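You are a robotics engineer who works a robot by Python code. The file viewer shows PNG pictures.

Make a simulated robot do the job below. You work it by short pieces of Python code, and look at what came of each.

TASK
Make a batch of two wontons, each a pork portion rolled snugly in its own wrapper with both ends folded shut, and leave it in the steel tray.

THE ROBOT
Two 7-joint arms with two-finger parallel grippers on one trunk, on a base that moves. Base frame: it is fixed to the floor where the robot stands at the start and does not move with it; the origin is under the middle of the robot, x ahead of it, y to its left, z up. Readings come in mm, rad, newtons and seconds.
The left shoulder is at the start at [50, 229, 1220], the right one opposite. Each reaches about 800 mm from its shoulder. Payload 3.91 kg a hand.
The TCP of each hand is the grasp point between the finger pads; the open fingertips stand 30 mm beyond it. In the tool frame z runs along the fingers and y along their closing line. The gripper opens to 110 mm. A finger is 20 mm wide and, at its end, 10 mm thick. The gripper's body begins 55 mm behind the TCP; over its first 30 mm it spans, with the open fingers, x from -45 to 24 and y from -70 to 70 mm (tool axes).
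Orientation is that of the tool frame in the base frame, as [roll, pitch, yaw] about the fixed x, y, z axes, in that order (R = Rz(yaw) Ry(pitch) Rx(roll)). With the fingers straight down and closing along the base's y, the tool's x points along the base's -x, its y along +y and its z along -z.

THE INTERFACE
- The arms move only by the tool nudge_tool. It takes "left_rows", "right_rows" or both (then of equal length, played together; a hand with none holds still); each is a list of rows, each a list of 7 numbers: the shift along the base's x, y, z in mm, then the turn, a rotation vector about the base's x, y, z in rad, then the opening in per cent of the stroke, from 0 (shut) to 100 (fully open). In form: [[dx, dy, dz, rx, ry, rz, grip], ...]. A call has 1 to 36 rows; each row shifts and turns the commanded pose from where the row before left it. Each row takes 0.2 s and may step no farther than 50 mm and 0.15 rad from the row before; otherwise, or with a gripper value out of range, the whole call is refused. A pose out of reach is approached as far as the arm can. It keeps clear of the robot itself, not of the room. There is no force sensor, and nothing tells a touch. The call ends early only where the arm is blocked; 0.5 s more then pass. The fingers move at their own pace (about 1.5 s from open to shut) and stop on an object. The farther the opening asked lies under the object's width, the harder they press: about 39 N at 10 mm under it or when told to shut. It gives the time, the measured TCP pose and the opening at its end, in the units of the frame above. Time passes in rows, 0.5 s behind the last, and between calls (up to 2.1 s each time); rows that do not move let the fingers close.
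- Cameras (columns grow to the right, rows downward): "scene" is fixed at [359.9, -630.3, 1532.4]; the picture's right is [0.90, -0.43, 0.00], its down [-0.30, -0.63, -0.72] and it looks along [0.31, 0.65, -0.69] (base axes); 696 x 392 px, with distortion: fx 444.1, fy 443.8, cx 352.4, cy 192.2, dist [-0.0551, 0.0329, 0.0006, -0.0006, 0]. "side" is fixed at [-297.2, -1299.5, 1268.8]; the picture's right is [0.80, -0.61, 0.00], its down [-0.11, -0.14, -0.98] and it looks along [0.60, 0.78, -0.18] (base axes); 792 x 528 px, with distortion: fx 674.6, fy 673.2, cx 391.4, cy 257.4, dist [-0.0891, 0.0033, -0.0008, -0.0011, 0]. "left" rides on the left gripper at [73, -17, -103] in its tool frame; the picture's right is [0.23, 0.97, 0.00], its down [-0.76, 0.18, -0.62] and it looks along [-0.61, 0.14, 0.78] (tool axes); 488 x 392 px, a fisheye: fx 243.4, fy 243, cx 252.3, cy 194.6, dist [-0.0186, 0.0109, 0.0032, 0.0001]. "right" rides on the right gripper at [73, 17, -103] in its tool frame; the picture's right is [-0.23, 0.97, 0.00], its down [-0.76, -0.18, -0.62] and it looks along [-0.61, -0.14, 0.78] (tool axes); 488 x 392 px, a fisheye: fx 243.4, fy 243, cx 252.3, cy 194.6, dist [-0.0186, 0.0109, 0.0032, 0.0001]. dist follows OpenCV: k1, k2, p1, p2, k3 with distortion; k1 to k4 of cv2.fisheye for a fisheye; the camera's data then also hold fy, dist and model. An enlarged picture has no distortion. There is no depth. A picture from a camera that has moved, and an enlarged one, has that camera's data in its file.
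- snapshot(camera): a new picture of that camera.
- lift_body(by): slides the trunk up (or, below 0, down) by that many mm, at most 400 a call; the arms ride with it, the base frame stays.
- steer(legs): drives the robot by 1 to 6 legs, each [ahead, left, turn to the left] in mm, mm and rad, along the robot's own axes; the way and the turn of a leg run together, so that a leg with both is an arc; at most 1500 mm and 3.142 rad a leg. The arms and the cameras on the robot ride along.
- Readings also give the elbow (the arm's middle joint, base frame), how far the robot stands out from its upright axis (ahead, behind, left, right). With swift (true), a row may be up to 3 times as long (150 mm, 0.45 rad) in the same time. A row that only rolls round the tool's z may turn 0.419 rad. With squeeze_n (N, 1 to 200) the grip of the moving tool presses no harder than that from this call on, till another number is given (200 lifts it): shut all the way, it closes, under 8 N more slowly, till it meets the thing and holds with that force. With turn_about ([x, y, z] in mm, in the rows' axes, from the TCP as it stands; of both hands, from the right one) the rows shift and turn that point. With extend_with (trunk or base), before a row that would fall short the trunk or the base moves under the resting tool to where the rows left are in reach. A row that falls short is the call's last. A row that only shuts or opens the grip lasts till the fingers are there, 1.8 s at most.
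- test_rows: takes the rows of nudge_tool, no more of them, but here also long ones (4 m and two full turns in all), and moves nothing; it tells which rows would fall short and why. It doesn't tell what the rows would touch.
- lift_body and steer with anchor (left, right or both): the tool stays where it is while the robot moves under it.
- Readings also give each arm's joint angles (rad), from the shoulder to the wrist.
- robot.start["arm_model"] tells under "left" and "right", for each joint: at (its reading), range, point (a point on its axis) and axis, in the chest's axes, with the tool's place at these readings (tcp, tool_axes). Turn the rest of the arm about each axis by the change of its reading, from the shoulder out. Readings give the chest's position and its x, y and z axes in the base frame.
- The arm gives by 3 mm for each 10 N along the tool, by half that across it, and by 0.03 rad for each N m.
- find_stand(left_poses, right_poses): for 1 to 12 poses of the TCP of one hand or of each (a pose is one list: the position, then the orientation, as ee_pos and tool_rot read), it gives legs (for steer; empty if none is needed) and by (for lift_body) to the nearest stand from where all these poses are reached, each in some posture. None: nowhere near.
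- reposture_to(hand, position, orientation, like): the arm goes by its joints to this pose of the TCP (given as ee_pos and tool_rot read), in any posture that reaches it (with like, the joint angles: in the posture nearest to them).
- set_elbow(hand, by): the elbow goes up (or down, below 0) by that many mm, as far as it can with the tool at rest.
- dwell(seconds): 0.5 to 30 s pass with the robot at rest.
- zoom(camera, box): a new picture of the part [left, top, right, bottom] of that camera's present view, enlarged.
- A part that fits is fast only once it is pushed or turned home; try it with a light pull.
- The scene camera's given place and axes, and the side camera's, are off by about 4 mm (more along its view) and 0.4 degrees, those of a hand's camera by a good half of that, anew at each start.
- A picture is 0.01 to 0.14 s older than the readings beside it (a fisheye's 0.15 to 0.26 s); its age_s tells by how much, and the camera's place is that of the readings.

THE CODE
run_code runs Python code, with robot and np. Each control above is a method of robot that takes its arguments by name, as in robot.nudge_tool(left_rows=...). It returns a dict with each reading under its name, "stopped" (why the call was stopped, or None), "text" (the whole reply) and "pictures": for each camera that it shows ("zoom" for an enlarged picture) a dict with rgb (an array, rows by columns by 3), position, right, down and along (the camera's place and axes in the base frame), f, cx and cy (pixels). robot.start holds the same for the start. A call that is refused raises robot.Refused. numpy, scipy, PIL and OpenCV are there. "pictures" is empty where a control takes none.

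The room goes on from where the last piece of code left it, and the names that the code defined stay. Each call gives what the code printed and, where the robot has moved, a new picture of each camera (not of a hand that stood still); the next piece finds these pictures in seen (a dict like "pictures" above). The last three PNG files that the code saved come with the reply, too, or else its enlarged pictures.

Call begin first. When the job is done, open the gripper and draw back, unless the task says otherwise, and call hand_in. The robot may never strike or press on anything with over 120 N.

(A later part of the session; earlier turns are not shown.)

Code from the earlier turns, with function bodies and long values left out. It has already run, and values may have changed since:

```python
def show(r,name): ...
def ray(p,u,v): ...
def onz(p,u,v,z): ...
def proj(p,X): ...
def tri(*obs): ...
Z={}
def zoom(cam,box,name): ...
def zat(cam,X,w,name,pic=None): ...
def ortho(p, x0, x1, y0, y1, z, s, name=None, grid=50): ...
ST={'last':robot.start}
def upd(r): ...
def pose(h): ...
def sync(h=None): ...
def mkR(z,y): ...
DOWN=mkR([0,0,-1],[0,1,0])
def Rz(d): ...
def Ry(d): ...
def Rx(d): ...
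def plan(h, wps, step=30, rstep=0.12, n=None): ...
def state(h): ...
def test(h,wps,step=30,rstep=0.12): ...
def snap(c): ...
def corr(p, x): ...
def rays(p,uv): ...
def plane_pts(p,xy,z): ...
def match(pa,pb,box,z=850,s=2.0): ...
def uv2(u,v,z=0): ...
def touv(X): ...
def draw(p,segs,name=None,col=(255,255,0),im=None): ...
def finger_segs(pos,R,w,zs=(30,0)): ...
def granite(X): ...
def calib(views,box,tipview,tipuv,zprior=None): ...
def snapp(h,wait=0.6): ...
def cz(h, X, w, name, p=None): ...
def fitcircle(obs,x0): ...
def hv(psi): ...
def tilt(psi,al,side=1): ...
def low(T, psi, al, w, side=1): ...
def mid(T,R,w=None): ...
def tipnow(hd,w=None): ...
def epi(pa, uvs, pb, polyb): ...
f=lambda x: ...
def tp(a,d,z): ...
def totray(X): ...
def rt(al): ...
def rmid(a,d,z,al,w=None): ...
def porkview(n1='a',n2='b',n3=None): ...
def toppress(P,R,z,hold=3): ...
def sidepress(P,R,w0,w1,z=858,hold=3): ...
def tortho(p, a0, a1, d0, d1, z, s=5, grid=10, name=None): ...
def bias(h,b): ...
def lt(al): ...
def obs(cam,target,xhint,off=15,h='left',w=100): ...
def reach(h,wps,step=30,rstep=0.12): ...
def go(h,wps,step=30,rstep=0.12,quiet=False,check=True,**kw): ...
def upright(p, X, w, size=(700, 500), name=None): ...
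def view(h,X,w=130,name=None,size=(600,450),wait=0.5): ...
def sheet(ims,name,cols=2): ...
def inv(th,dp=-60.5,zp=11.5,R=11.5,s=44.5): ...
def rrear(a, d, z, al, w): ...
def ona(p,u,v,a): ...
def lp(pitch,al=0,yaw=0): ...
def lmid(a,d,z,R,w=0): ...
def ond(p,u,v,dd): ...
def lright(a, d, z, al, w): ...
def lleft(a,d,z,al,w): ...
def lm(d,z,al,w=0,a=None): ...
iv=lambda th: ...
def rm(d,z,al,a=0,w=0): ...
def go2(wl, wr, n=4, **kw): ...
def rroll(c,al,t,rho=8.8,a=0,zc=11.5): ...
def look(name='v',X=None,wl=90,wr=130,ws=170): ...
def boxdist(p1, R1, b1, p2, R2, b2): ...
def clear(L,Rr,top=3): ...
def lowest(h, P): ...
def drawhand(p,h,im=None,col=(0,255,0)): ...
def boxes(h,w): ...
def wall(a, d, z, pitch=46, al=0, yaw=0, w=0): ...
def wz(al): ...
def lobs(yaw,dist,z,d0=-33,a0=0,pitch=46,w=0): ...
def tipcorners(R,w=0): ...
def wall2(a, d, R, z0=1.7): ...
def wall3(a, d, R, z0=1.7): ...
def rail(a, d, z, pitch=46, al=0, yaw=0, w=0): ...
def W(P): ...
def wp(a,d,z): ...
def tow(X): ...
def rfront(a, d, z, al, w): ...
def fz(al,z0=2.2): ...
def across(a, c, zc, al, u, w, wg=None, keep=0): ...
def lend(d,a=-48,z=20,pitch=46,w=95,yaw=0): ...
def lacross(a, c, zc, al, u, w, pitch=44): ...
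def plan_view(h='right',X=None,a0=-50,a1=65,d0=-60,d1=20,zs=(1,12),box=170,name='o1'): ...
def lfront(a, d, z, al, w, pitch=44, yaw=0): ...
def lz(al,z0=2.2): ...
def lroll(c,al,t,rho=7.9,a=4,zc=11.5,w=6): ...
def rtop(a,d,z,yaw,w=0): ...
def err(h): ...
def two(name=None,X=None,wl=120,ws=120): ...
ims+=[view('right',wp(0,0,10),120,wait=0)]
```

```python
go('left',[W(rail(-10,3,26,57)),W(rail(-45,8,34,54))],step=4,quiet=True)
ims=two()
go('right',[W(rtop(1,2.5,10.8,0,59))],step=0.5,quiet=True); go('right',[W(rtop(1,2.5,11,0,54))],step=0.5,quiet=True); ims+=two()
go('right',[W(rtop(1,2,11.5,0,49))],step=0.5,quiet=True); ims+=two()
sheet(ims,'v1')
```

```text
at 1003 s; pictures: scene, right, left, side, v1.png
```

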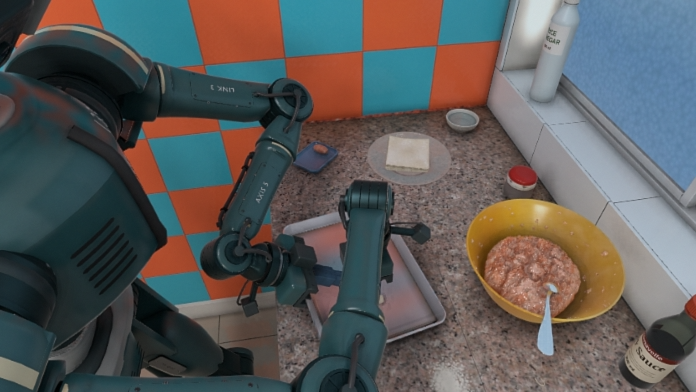

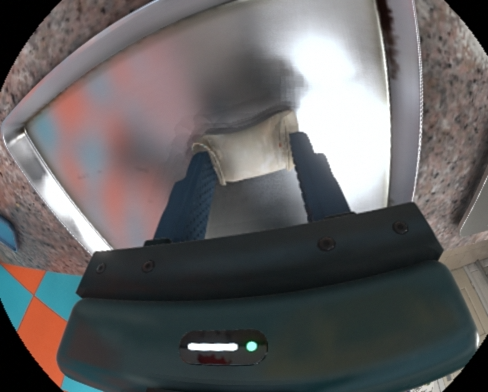

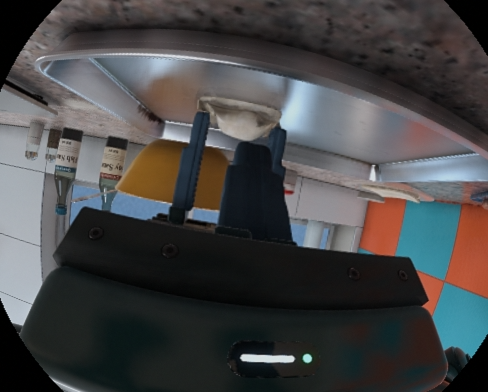

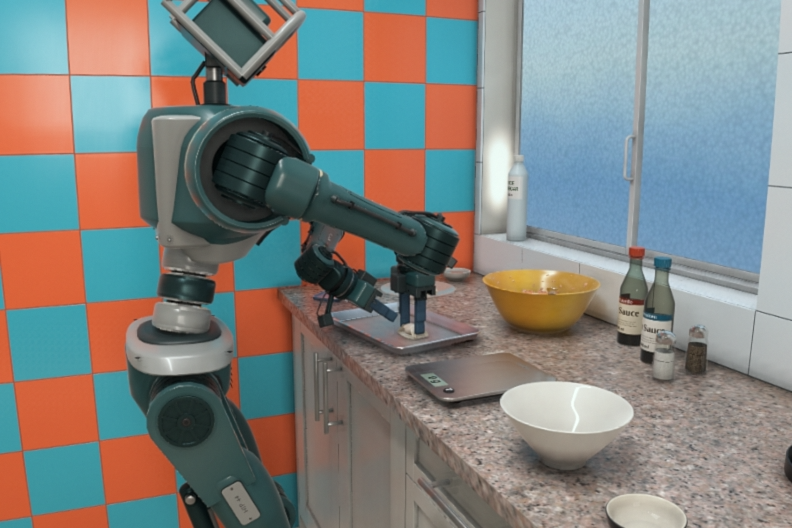

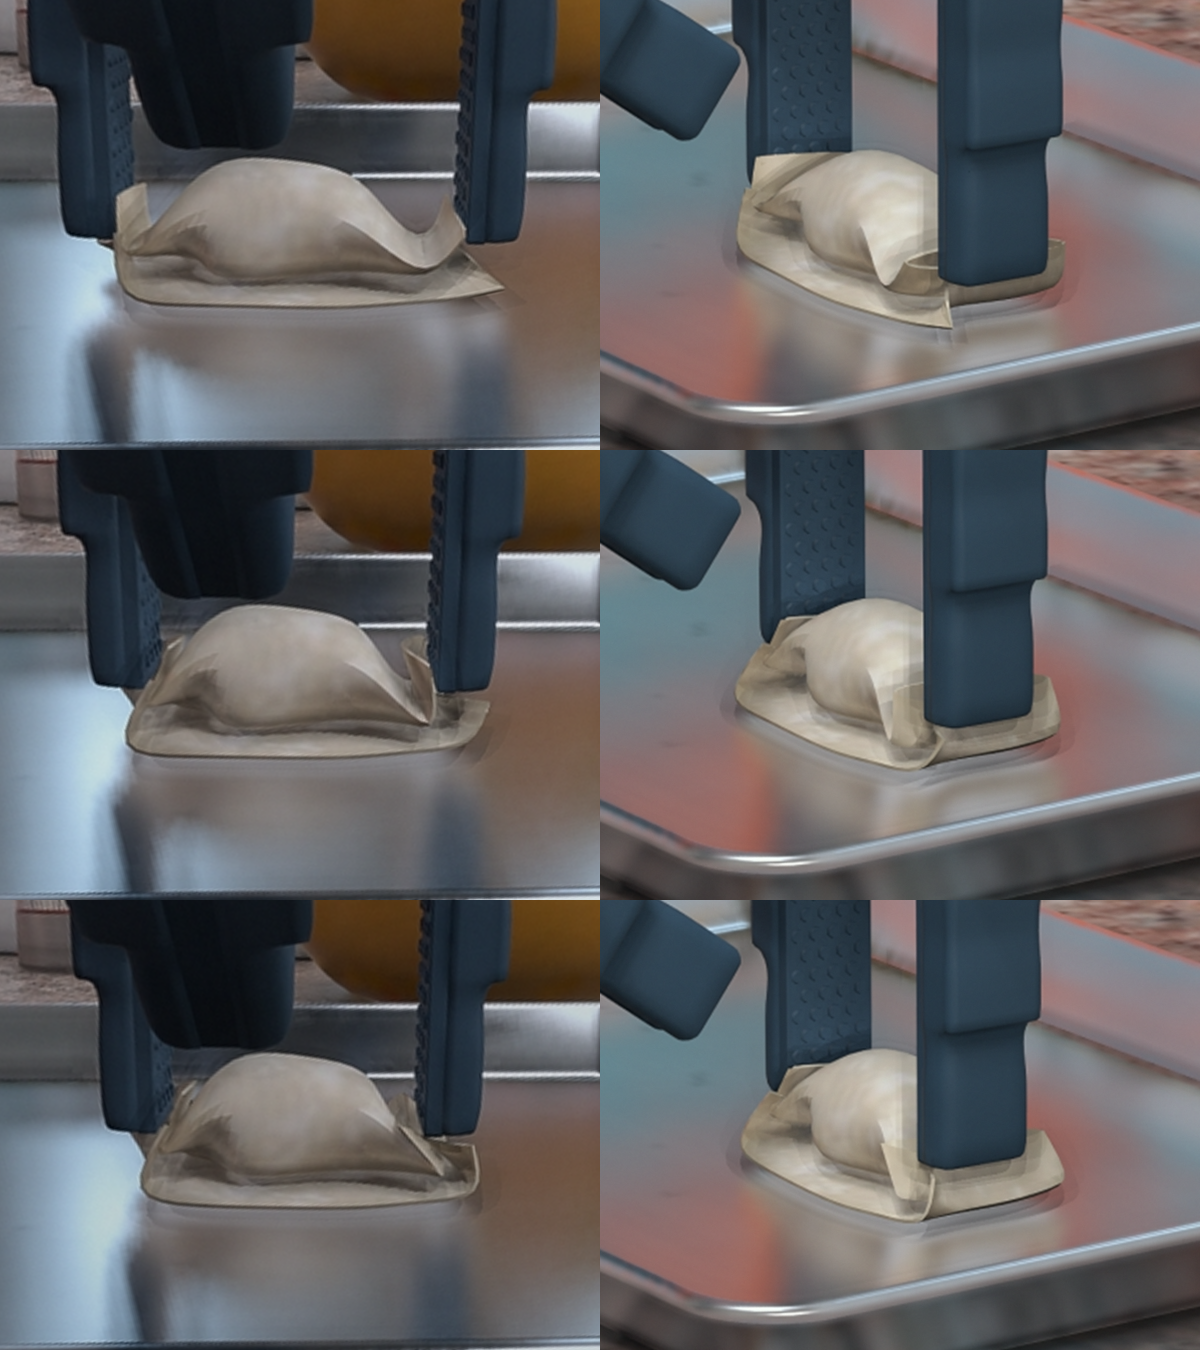

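```python
go('right',[W(rtop(1,2,7,0,49))],step=1); ims=two(wl=100,ws=100)
go('right',[W(rtop(1,2,2,0,49))],step=1); upd(robot.dwell(seconds=1.5)); ims+=two(wl=100,ws=100)
go('right',[W(rtop(1,2,9,0,49))],step=1.5,quiet=True); go('right',[W(rtop(1,2,10,0,60))],step=0.4,quiet=True); go('right',[W(rtop(1,2,36,0,80))],step=4,quiet=True); ims+=two(wl=100,ws=100)
ims+=[view('right',wp(0,0,10),100,wait=0),view('scene',wp(0,0,10),100,wait=0)]
sheet(ims[:4],'v1'); sheet(ims[4:],'v2')
```

```text
right pos [ 576.9 -230.   888.7] err [-0.92   0.187 -0.3  ] rerr [-0.005 -0.006 -0.003] w 49.4 q [ 1.14  0.   -1.48  1.33 -2.02  1.55  1.18] elb [405.2, -479.7, 1093.2]
right pos [ 576.9 -230.9  887.6] err [-0.92  -0.713  3.6  ] rerr [-0.006 -0.007 -0.004] w 49.5 q [ 1.14 -0.   -1.48  1.32 -2.02  1.55  1.18] elb [404.2, -472.1, 1094.4]
at 1013 s; pictures: scene, right, side, v1.png, v2.png
```

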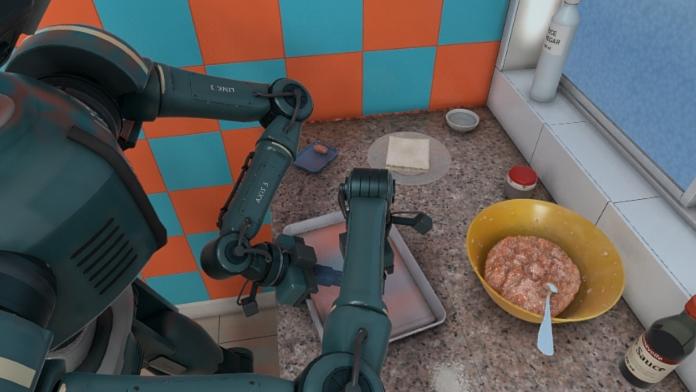

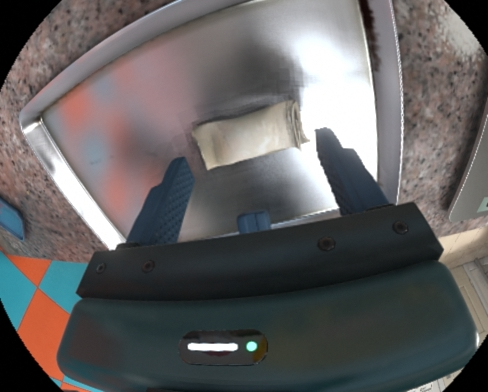

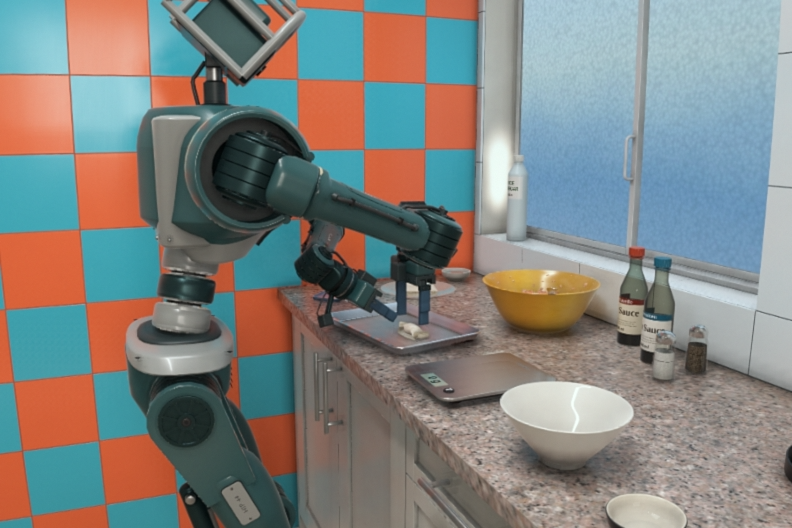

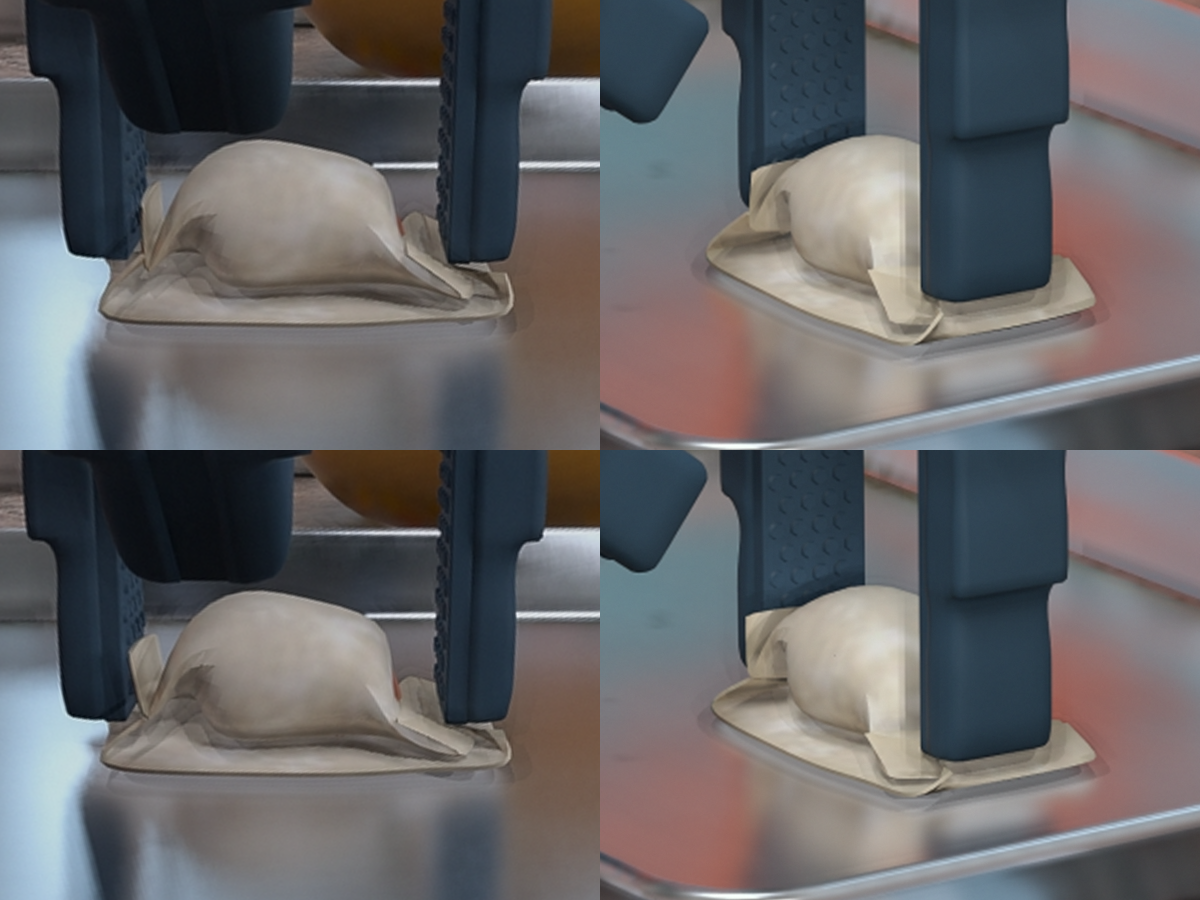

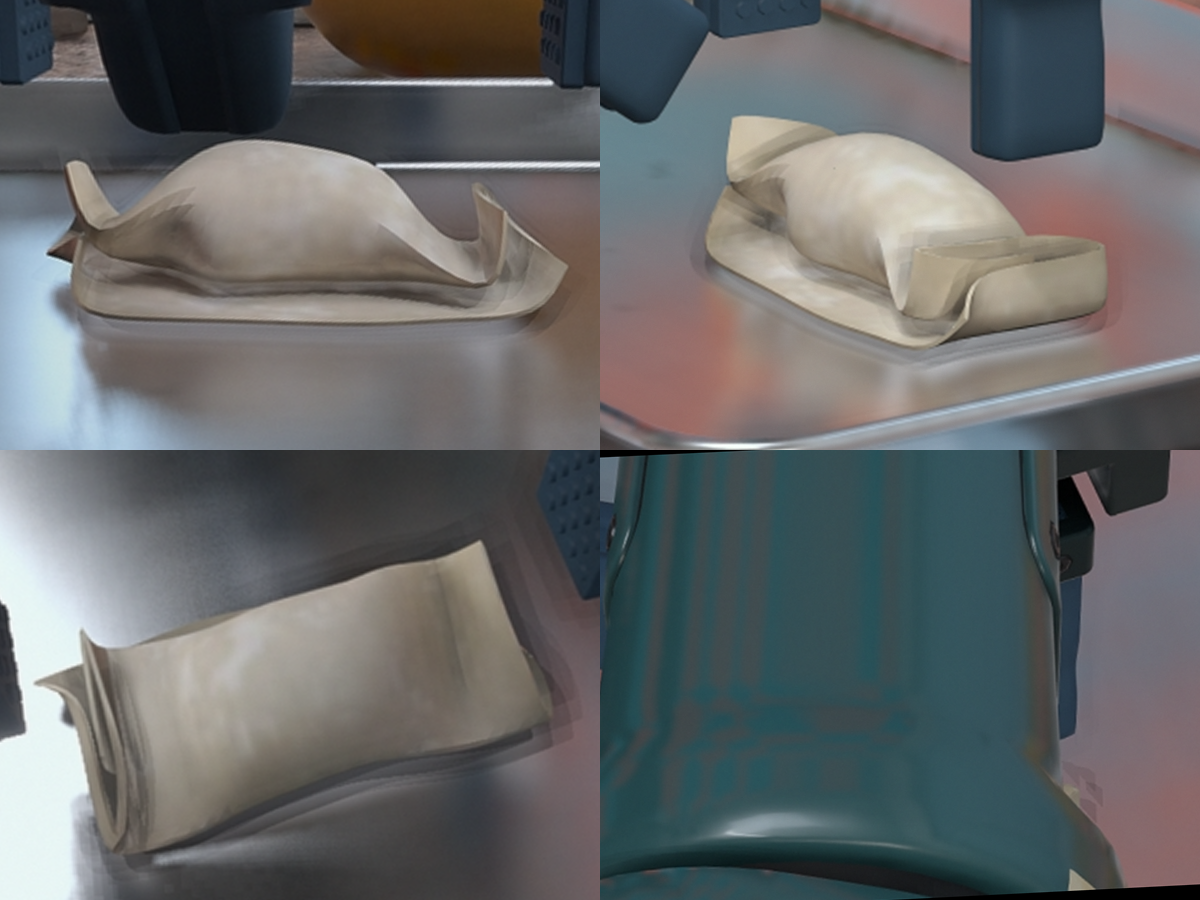

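```python
z=plan_view(a0=-35,a1=35,d0=-100,d1=10,zs=(3,12))
go('right',[rmid(20,-130,90,20,60)],step=20,quiet=True)
def ltop(a,d,z,yaw=0,w=0,al=0): return mid(tp(a,d,z),Rz(yaw)*lt(al),w)
go('left',[lmid(-40,-36,60,lp(45),60),W(ltop(-1,0,50,0,100))],step=15)
ims=[view('left',wp(0,0,8),130),view('side',wp(0,0,8),130,wait=0)]; sheet(ims,'v1')
```

```text
cam [ 72. -68. 165.]
left pos [ 576.  -229.9  932.1] err [0.448 1.977 0.1  ] rerr [-0.003  0.003  0.002] w 100.2 q [ 1.23  0.48 -1.46  1.76  1.27 -1.58  1.4 ] elb [548.2, 72.3, 1125.4]
at 1019 s; pictures: scene, right, left, side, o1.png, v1.png
```

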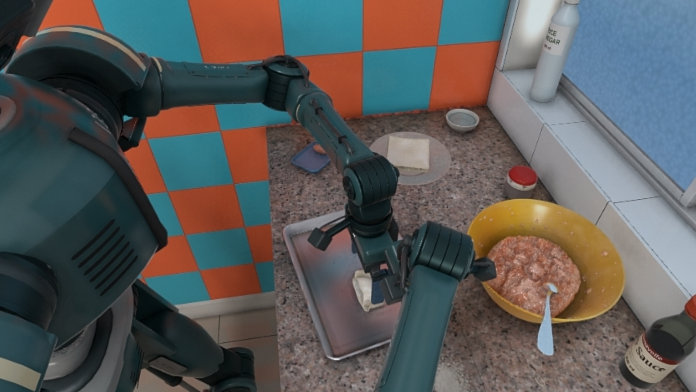

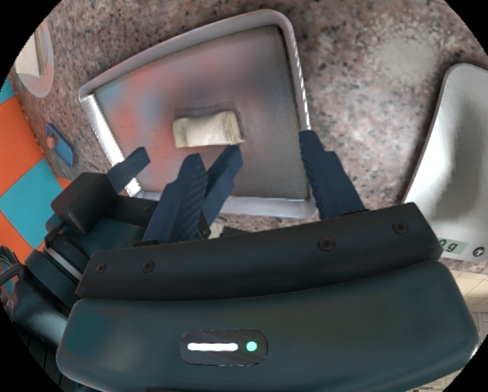

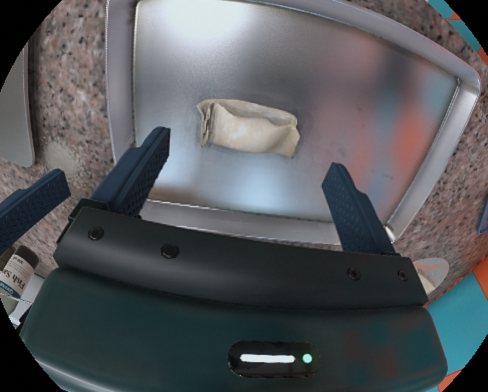

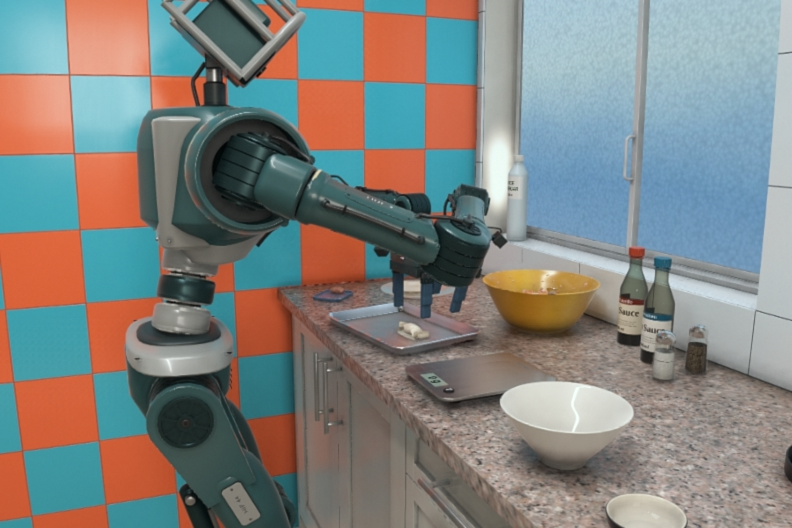

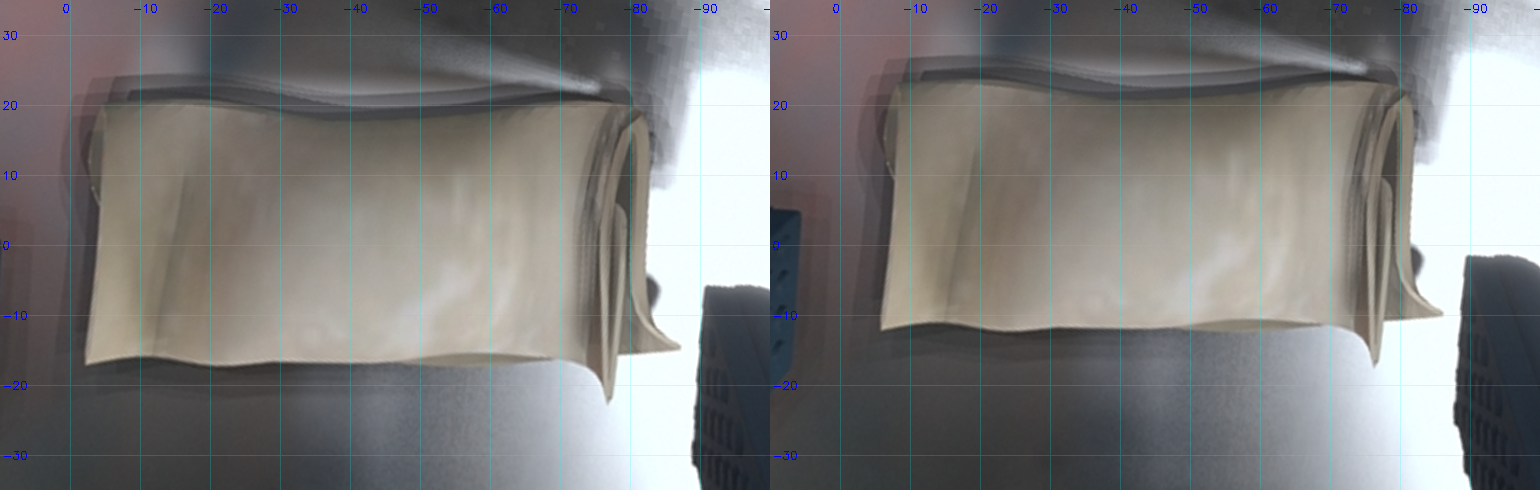

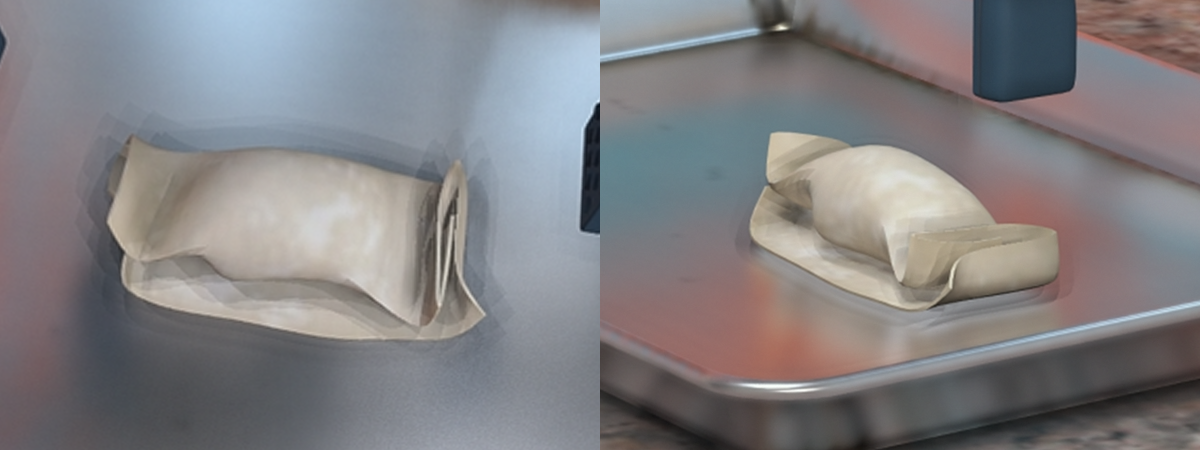

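```python
go('right',[rmid(20,-190,110,25,60)],step=20,quiet=True)
bias('left',[0,1.0,0.3])
go('left',[ltop(1,-44,20,0,100),ltop(1,-44,2.5,0,100)],step=8,quiet=True)
for w in (85,76,69): go('left',[ltop(1,-44,2.5,0,w)],quiet=True)
ims=[view('left',tp(0,-44,8),130)]
go('left',[ltop(1,-44,3.5,0,69),ltop(62,88,3.5,0,69)],step=5,quiet=True)
ims+=[view('left',tp(62,88,8),130)]
go('left',[ltop(62,88,3,0,80)],step=0.2,quiet=True); go('left',[ltop(62,88,3,0,86)],quiet=True); go('left',[ltop(62,88,60,0,86)],step=10)
ims+=[view('left',tp(62,88,8),130),view('side',tp(62,88,8),130,wait=0)]; sheet(ims,'v1')
print(ST['last']['text'].split('stands out')[1][:40])
```

```text
left pos [ 647.9 -106.7  940.7] err [ 1.187 -1.564 -1.3  ] rerr [ 0.002  0.006 -0.   ] w 86.4 q [ 1.24  0.82 -1.42  1.75  1.34 -1.53  1.12] elb [522.1, 166.0, 1148.9]
: [588.0, 295.0, 507.0, 453.0]
chest pos
at 1035 s; pictures: scene, right, left, side, v1.png
```

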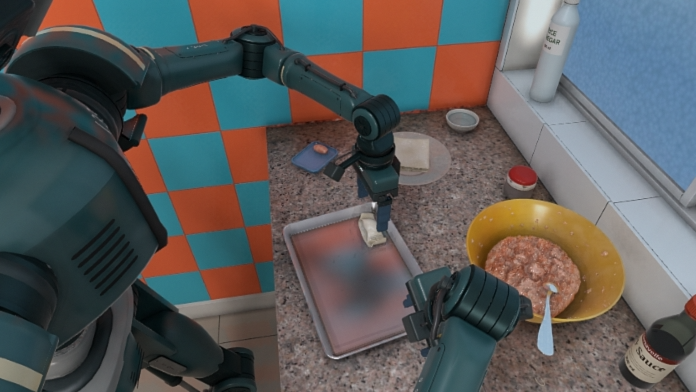

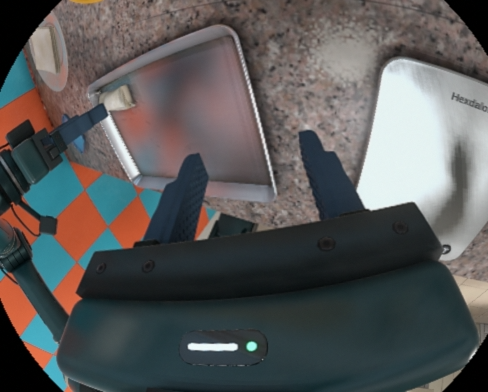

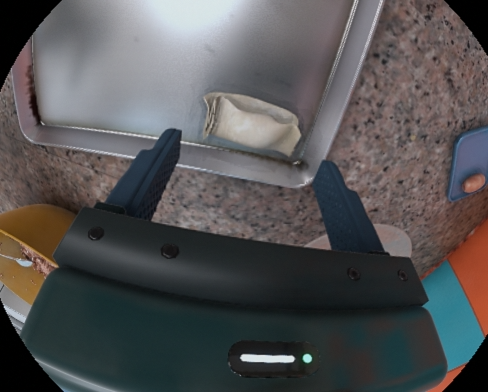

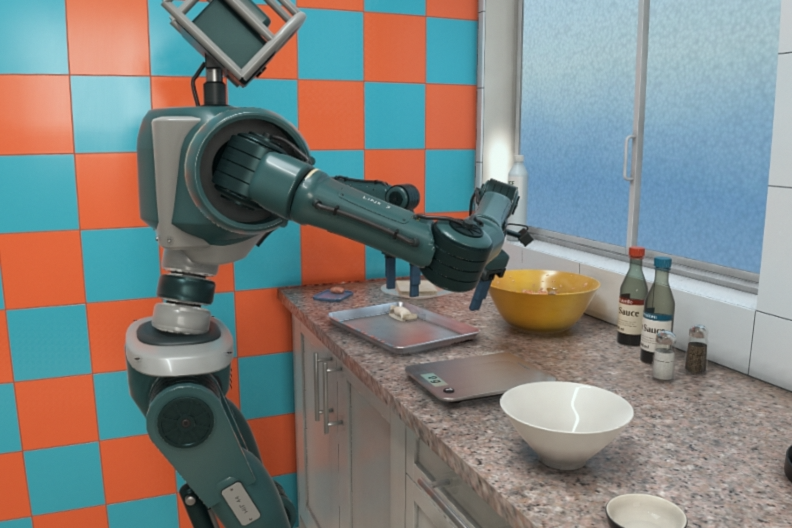

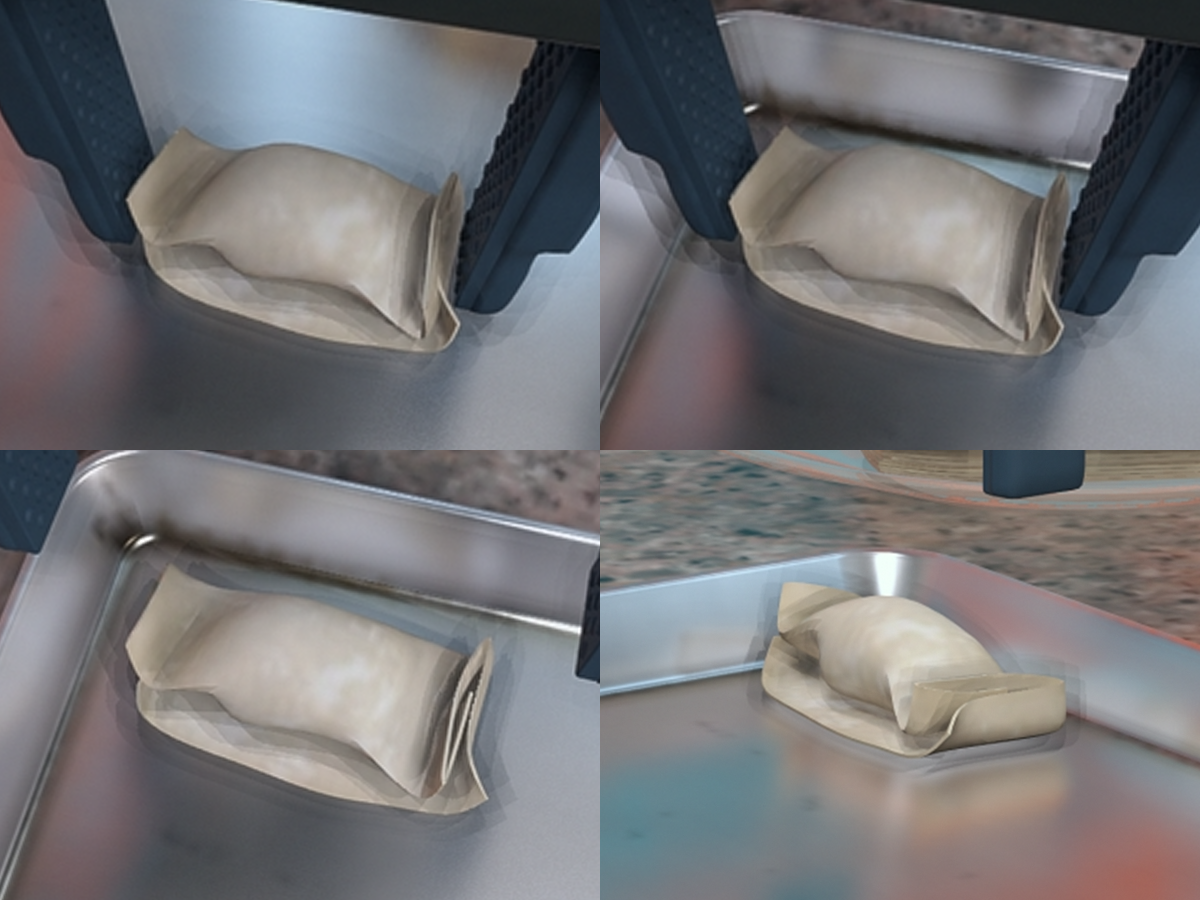

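```python
PC=np.array([835,68,868.])
P1=mid([770,20,945],Rz(-30)*Ry(-20)*DOWN,60)
go('left',[ltop(62,88,100,0,60),P1],step=25)
print(ST['last']['text'].split('stands out')[1][:40])
za=cz('left',PC,200,'za')
zs=cz('scene',PC,90,'zs'); zd=cz('side',PC,110,'zd')
```

```text
left pos [761.1  25.5 973.4] err [-0.014  0.37   0.209] rerr [0.004 0.001 0.001] w 60.6 q [ 1.22  1.13 -1.32  1.59  1.34 -1.17  0.23] elb [469.4, 242.1, 1174.1]
: [588.0, 295.0, 563.0, 453.0]
chest pos
at 1039 s; pictures: scene, left, side, za.png, zs.png, zd.png
```

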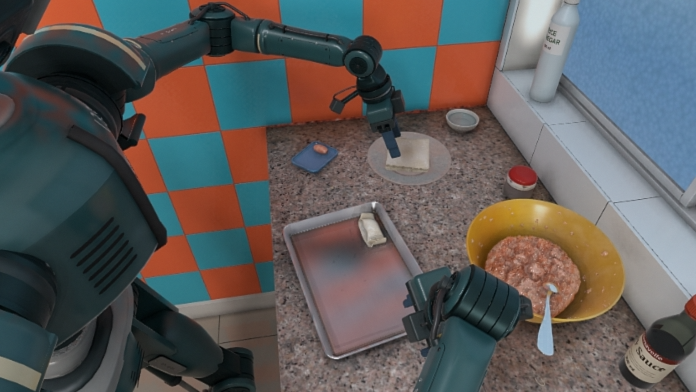

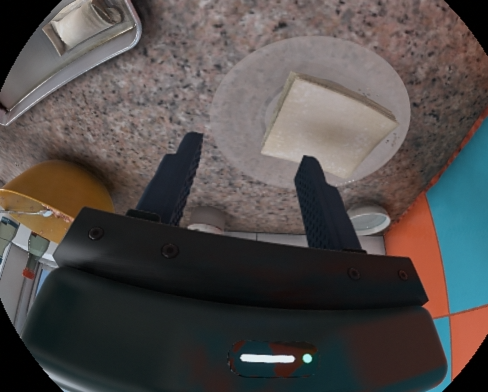

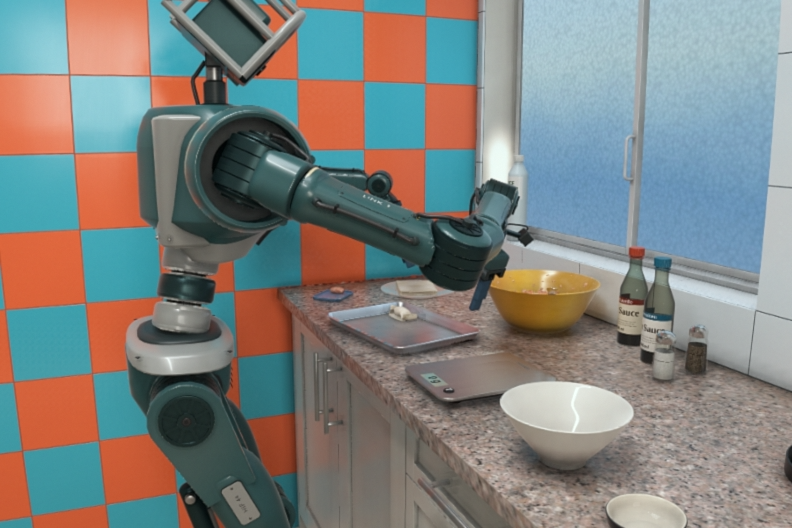

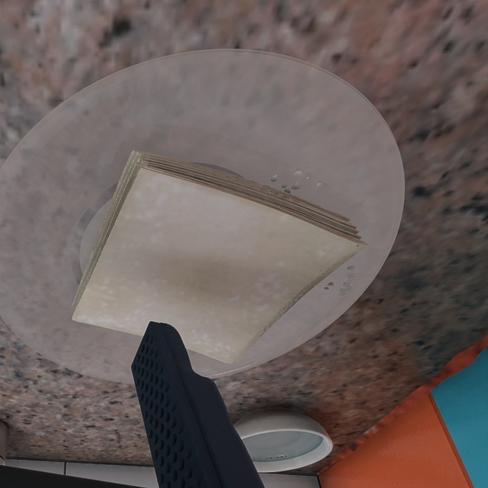

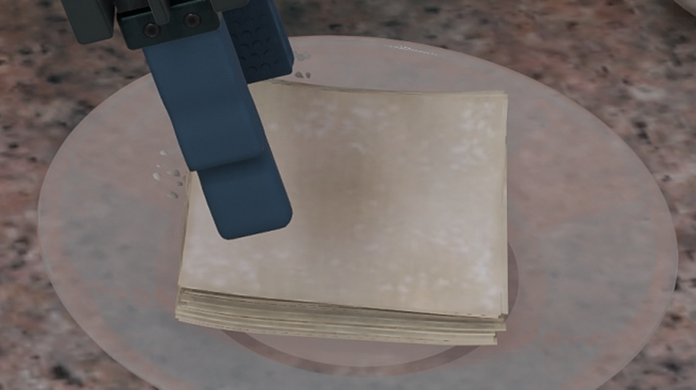

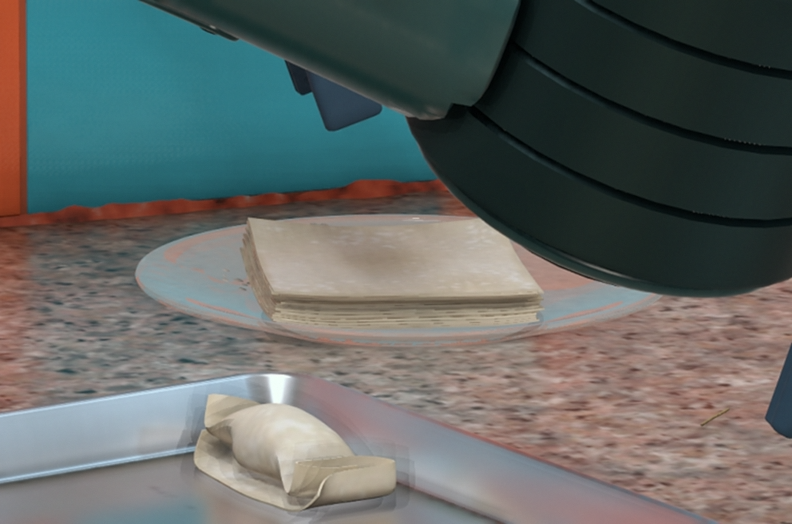

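```python
print('NL',tri((Z['za'],142,167),(Z['zs'],181,287),(Z['zd'],274,296)))
print('FL',tri((Z['za'],367,244),(Z['zd'],249,219)))
print('FR',tri((Z['za'],232,364),(Z['zs'],505,95)))
print('NR',tri((Z['za'],72,320),(Z['zs'],501,317),(Z['zd'],543,293)))
from PIL import Image
for k in ['za','zs','zd']: Image.fromarray(Z[k]['rgb']).save(k+'.png')
```

```text
NL (array([766.083,  52.896, 866.788]), [0.6, 0.9, 0.7])
FL (array([824.586, 145.018, 872.203]), [0.8, 0.8])
FR (array([907.371,  90.157, 869.981]), [1.1, 1.1])
NR (array([848.933,  -0.851, 866.496]), [0.5, 0.8, 0.4])
at 1039 s; pictures: za.png, zs.png, zd.png
```

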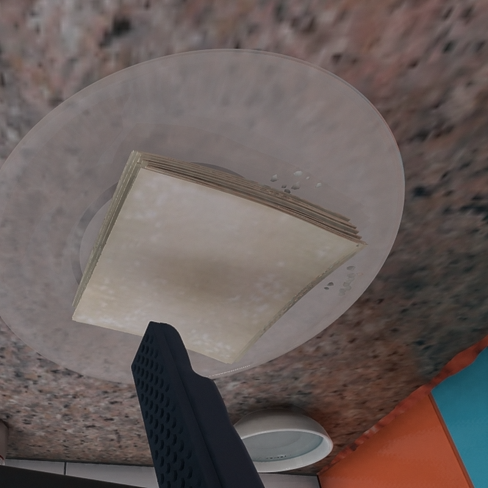

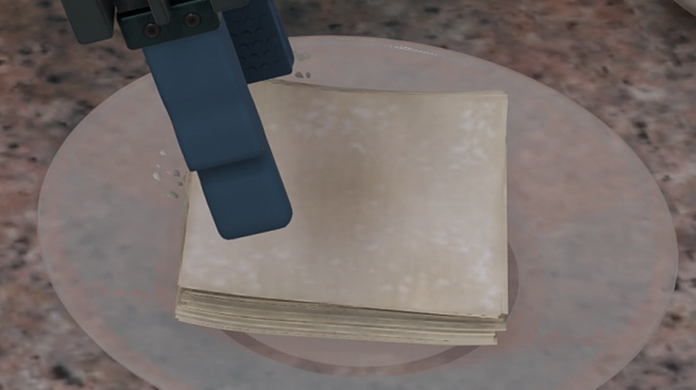

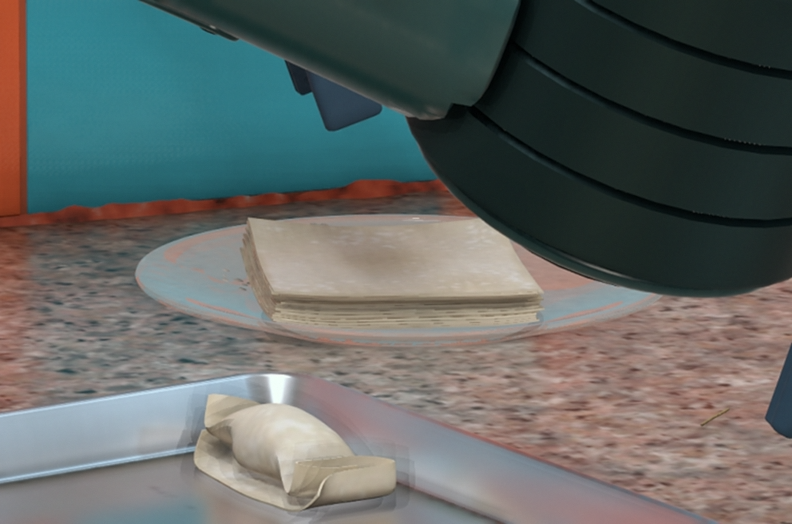

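```python
C0=np.array([837,72,868.])
Rv=Rz(-32)*Ry(-5)*DOWN
go('left',[mid([790,60,935],Rv,100)])
p=snapp('left')
z=cz('left',C0,200,'za',p)
z2=cz('scene',C0,110,'zs')
import os
for f in ['za.png','zs.png']: os.remove(f)
sheet([ortho(z,740,930,-20,170,868,4.5,grid=0),ortho(z2,740,930,-20,170,868,4.5,grid=0)],'o1')
print(z['position'])
```

```text
left pos [787.1  61.2 964. ] err [-0.683 -0.186 -0.886] rerr [-0.001  0.008  0.006] w 100.1 q [ 1.29  0.95 -1.34  1.2   1.43 -1.44 -0.04] elb [504.6, 200.3, 1173.1]
[ 710.972   90.817 1058.54 ]
at 1041 s; pictures: scene, left, side, o1.png
```

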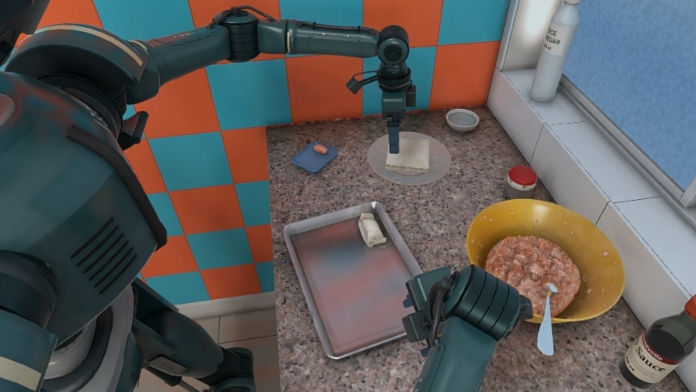

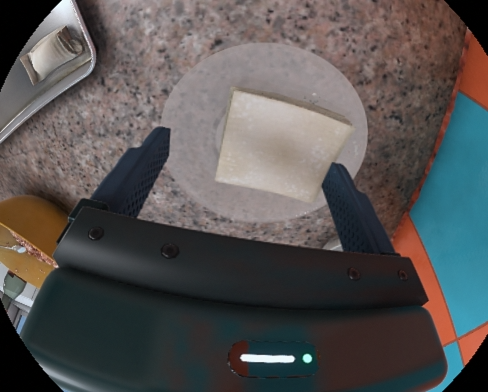

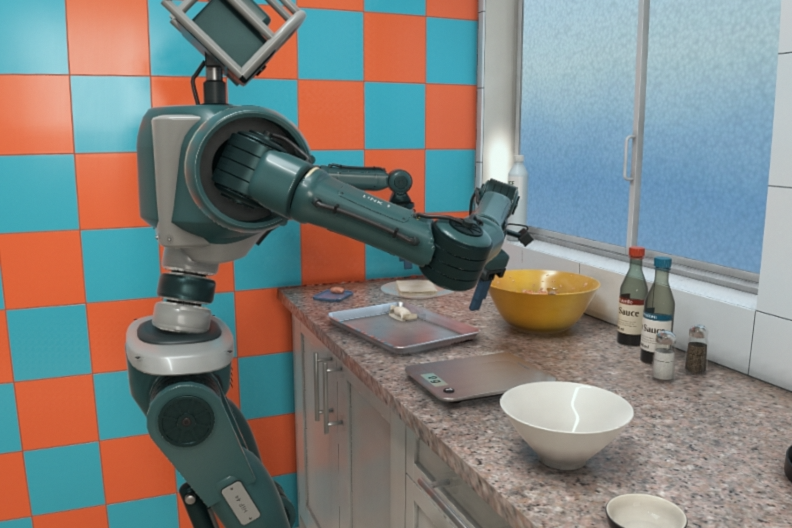

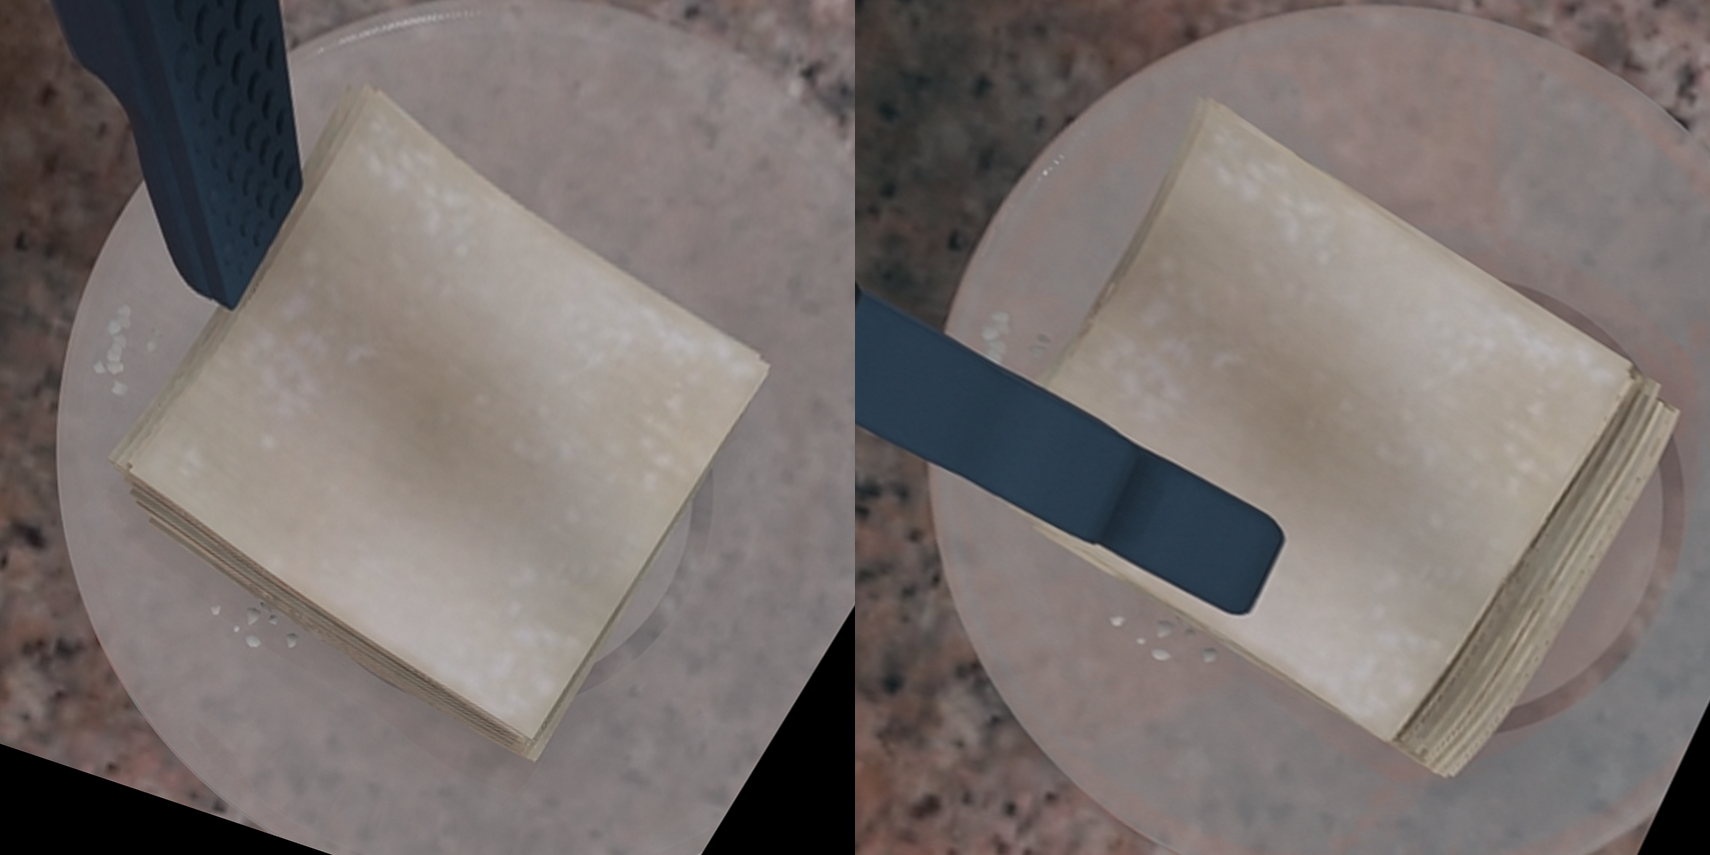

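```python
zA=Z['za']
go('left',[mid([850,10,925],Rz(-32)*Ry(-5)*DOWN,105)])
zB=cz('left',C0,240,'zb'); os.remove('zb.png')
go('left',[mid([815,85,915],Rz(-32)*Ry(-30)*DOWN,105)])
zC=cz('left',C0,260,'zc'); os.remove('zc.png')
sheet([ortho(z_,740,930,-20,170,868,3,grid=0) for z_ in (zA,zB,zC)],'o1',3)
print(zA['position'],zB['position'],zC['position'])
```

```text
left pos [846.2   9.8 955. ] err [-1.583 -1.586  0.114] rerr [0.001 0.008 0.007] w 105.1 q [ 1.38  0.63 -1.39  0.74  1.44 -1.42 -0.18] elb [549.7, 114.1, 1171.4]
left pos [801.9  92.5 941.1] err [-0.379 -0.449  0.119] rerr [-0.002  0.002 -0.   ] w 105.1 q [ 1.09  1.19 -1.27  1.39  1.49 -0.87 -0.12] elb [448.4, 255.9, 1162.1]
[ 710.972   90.817 1058.54 ] [ 769.273   40.721 1049.844] [697.076 140.712 990.926]
at 1045 s; pictures: scene, left, side, o1.png
```

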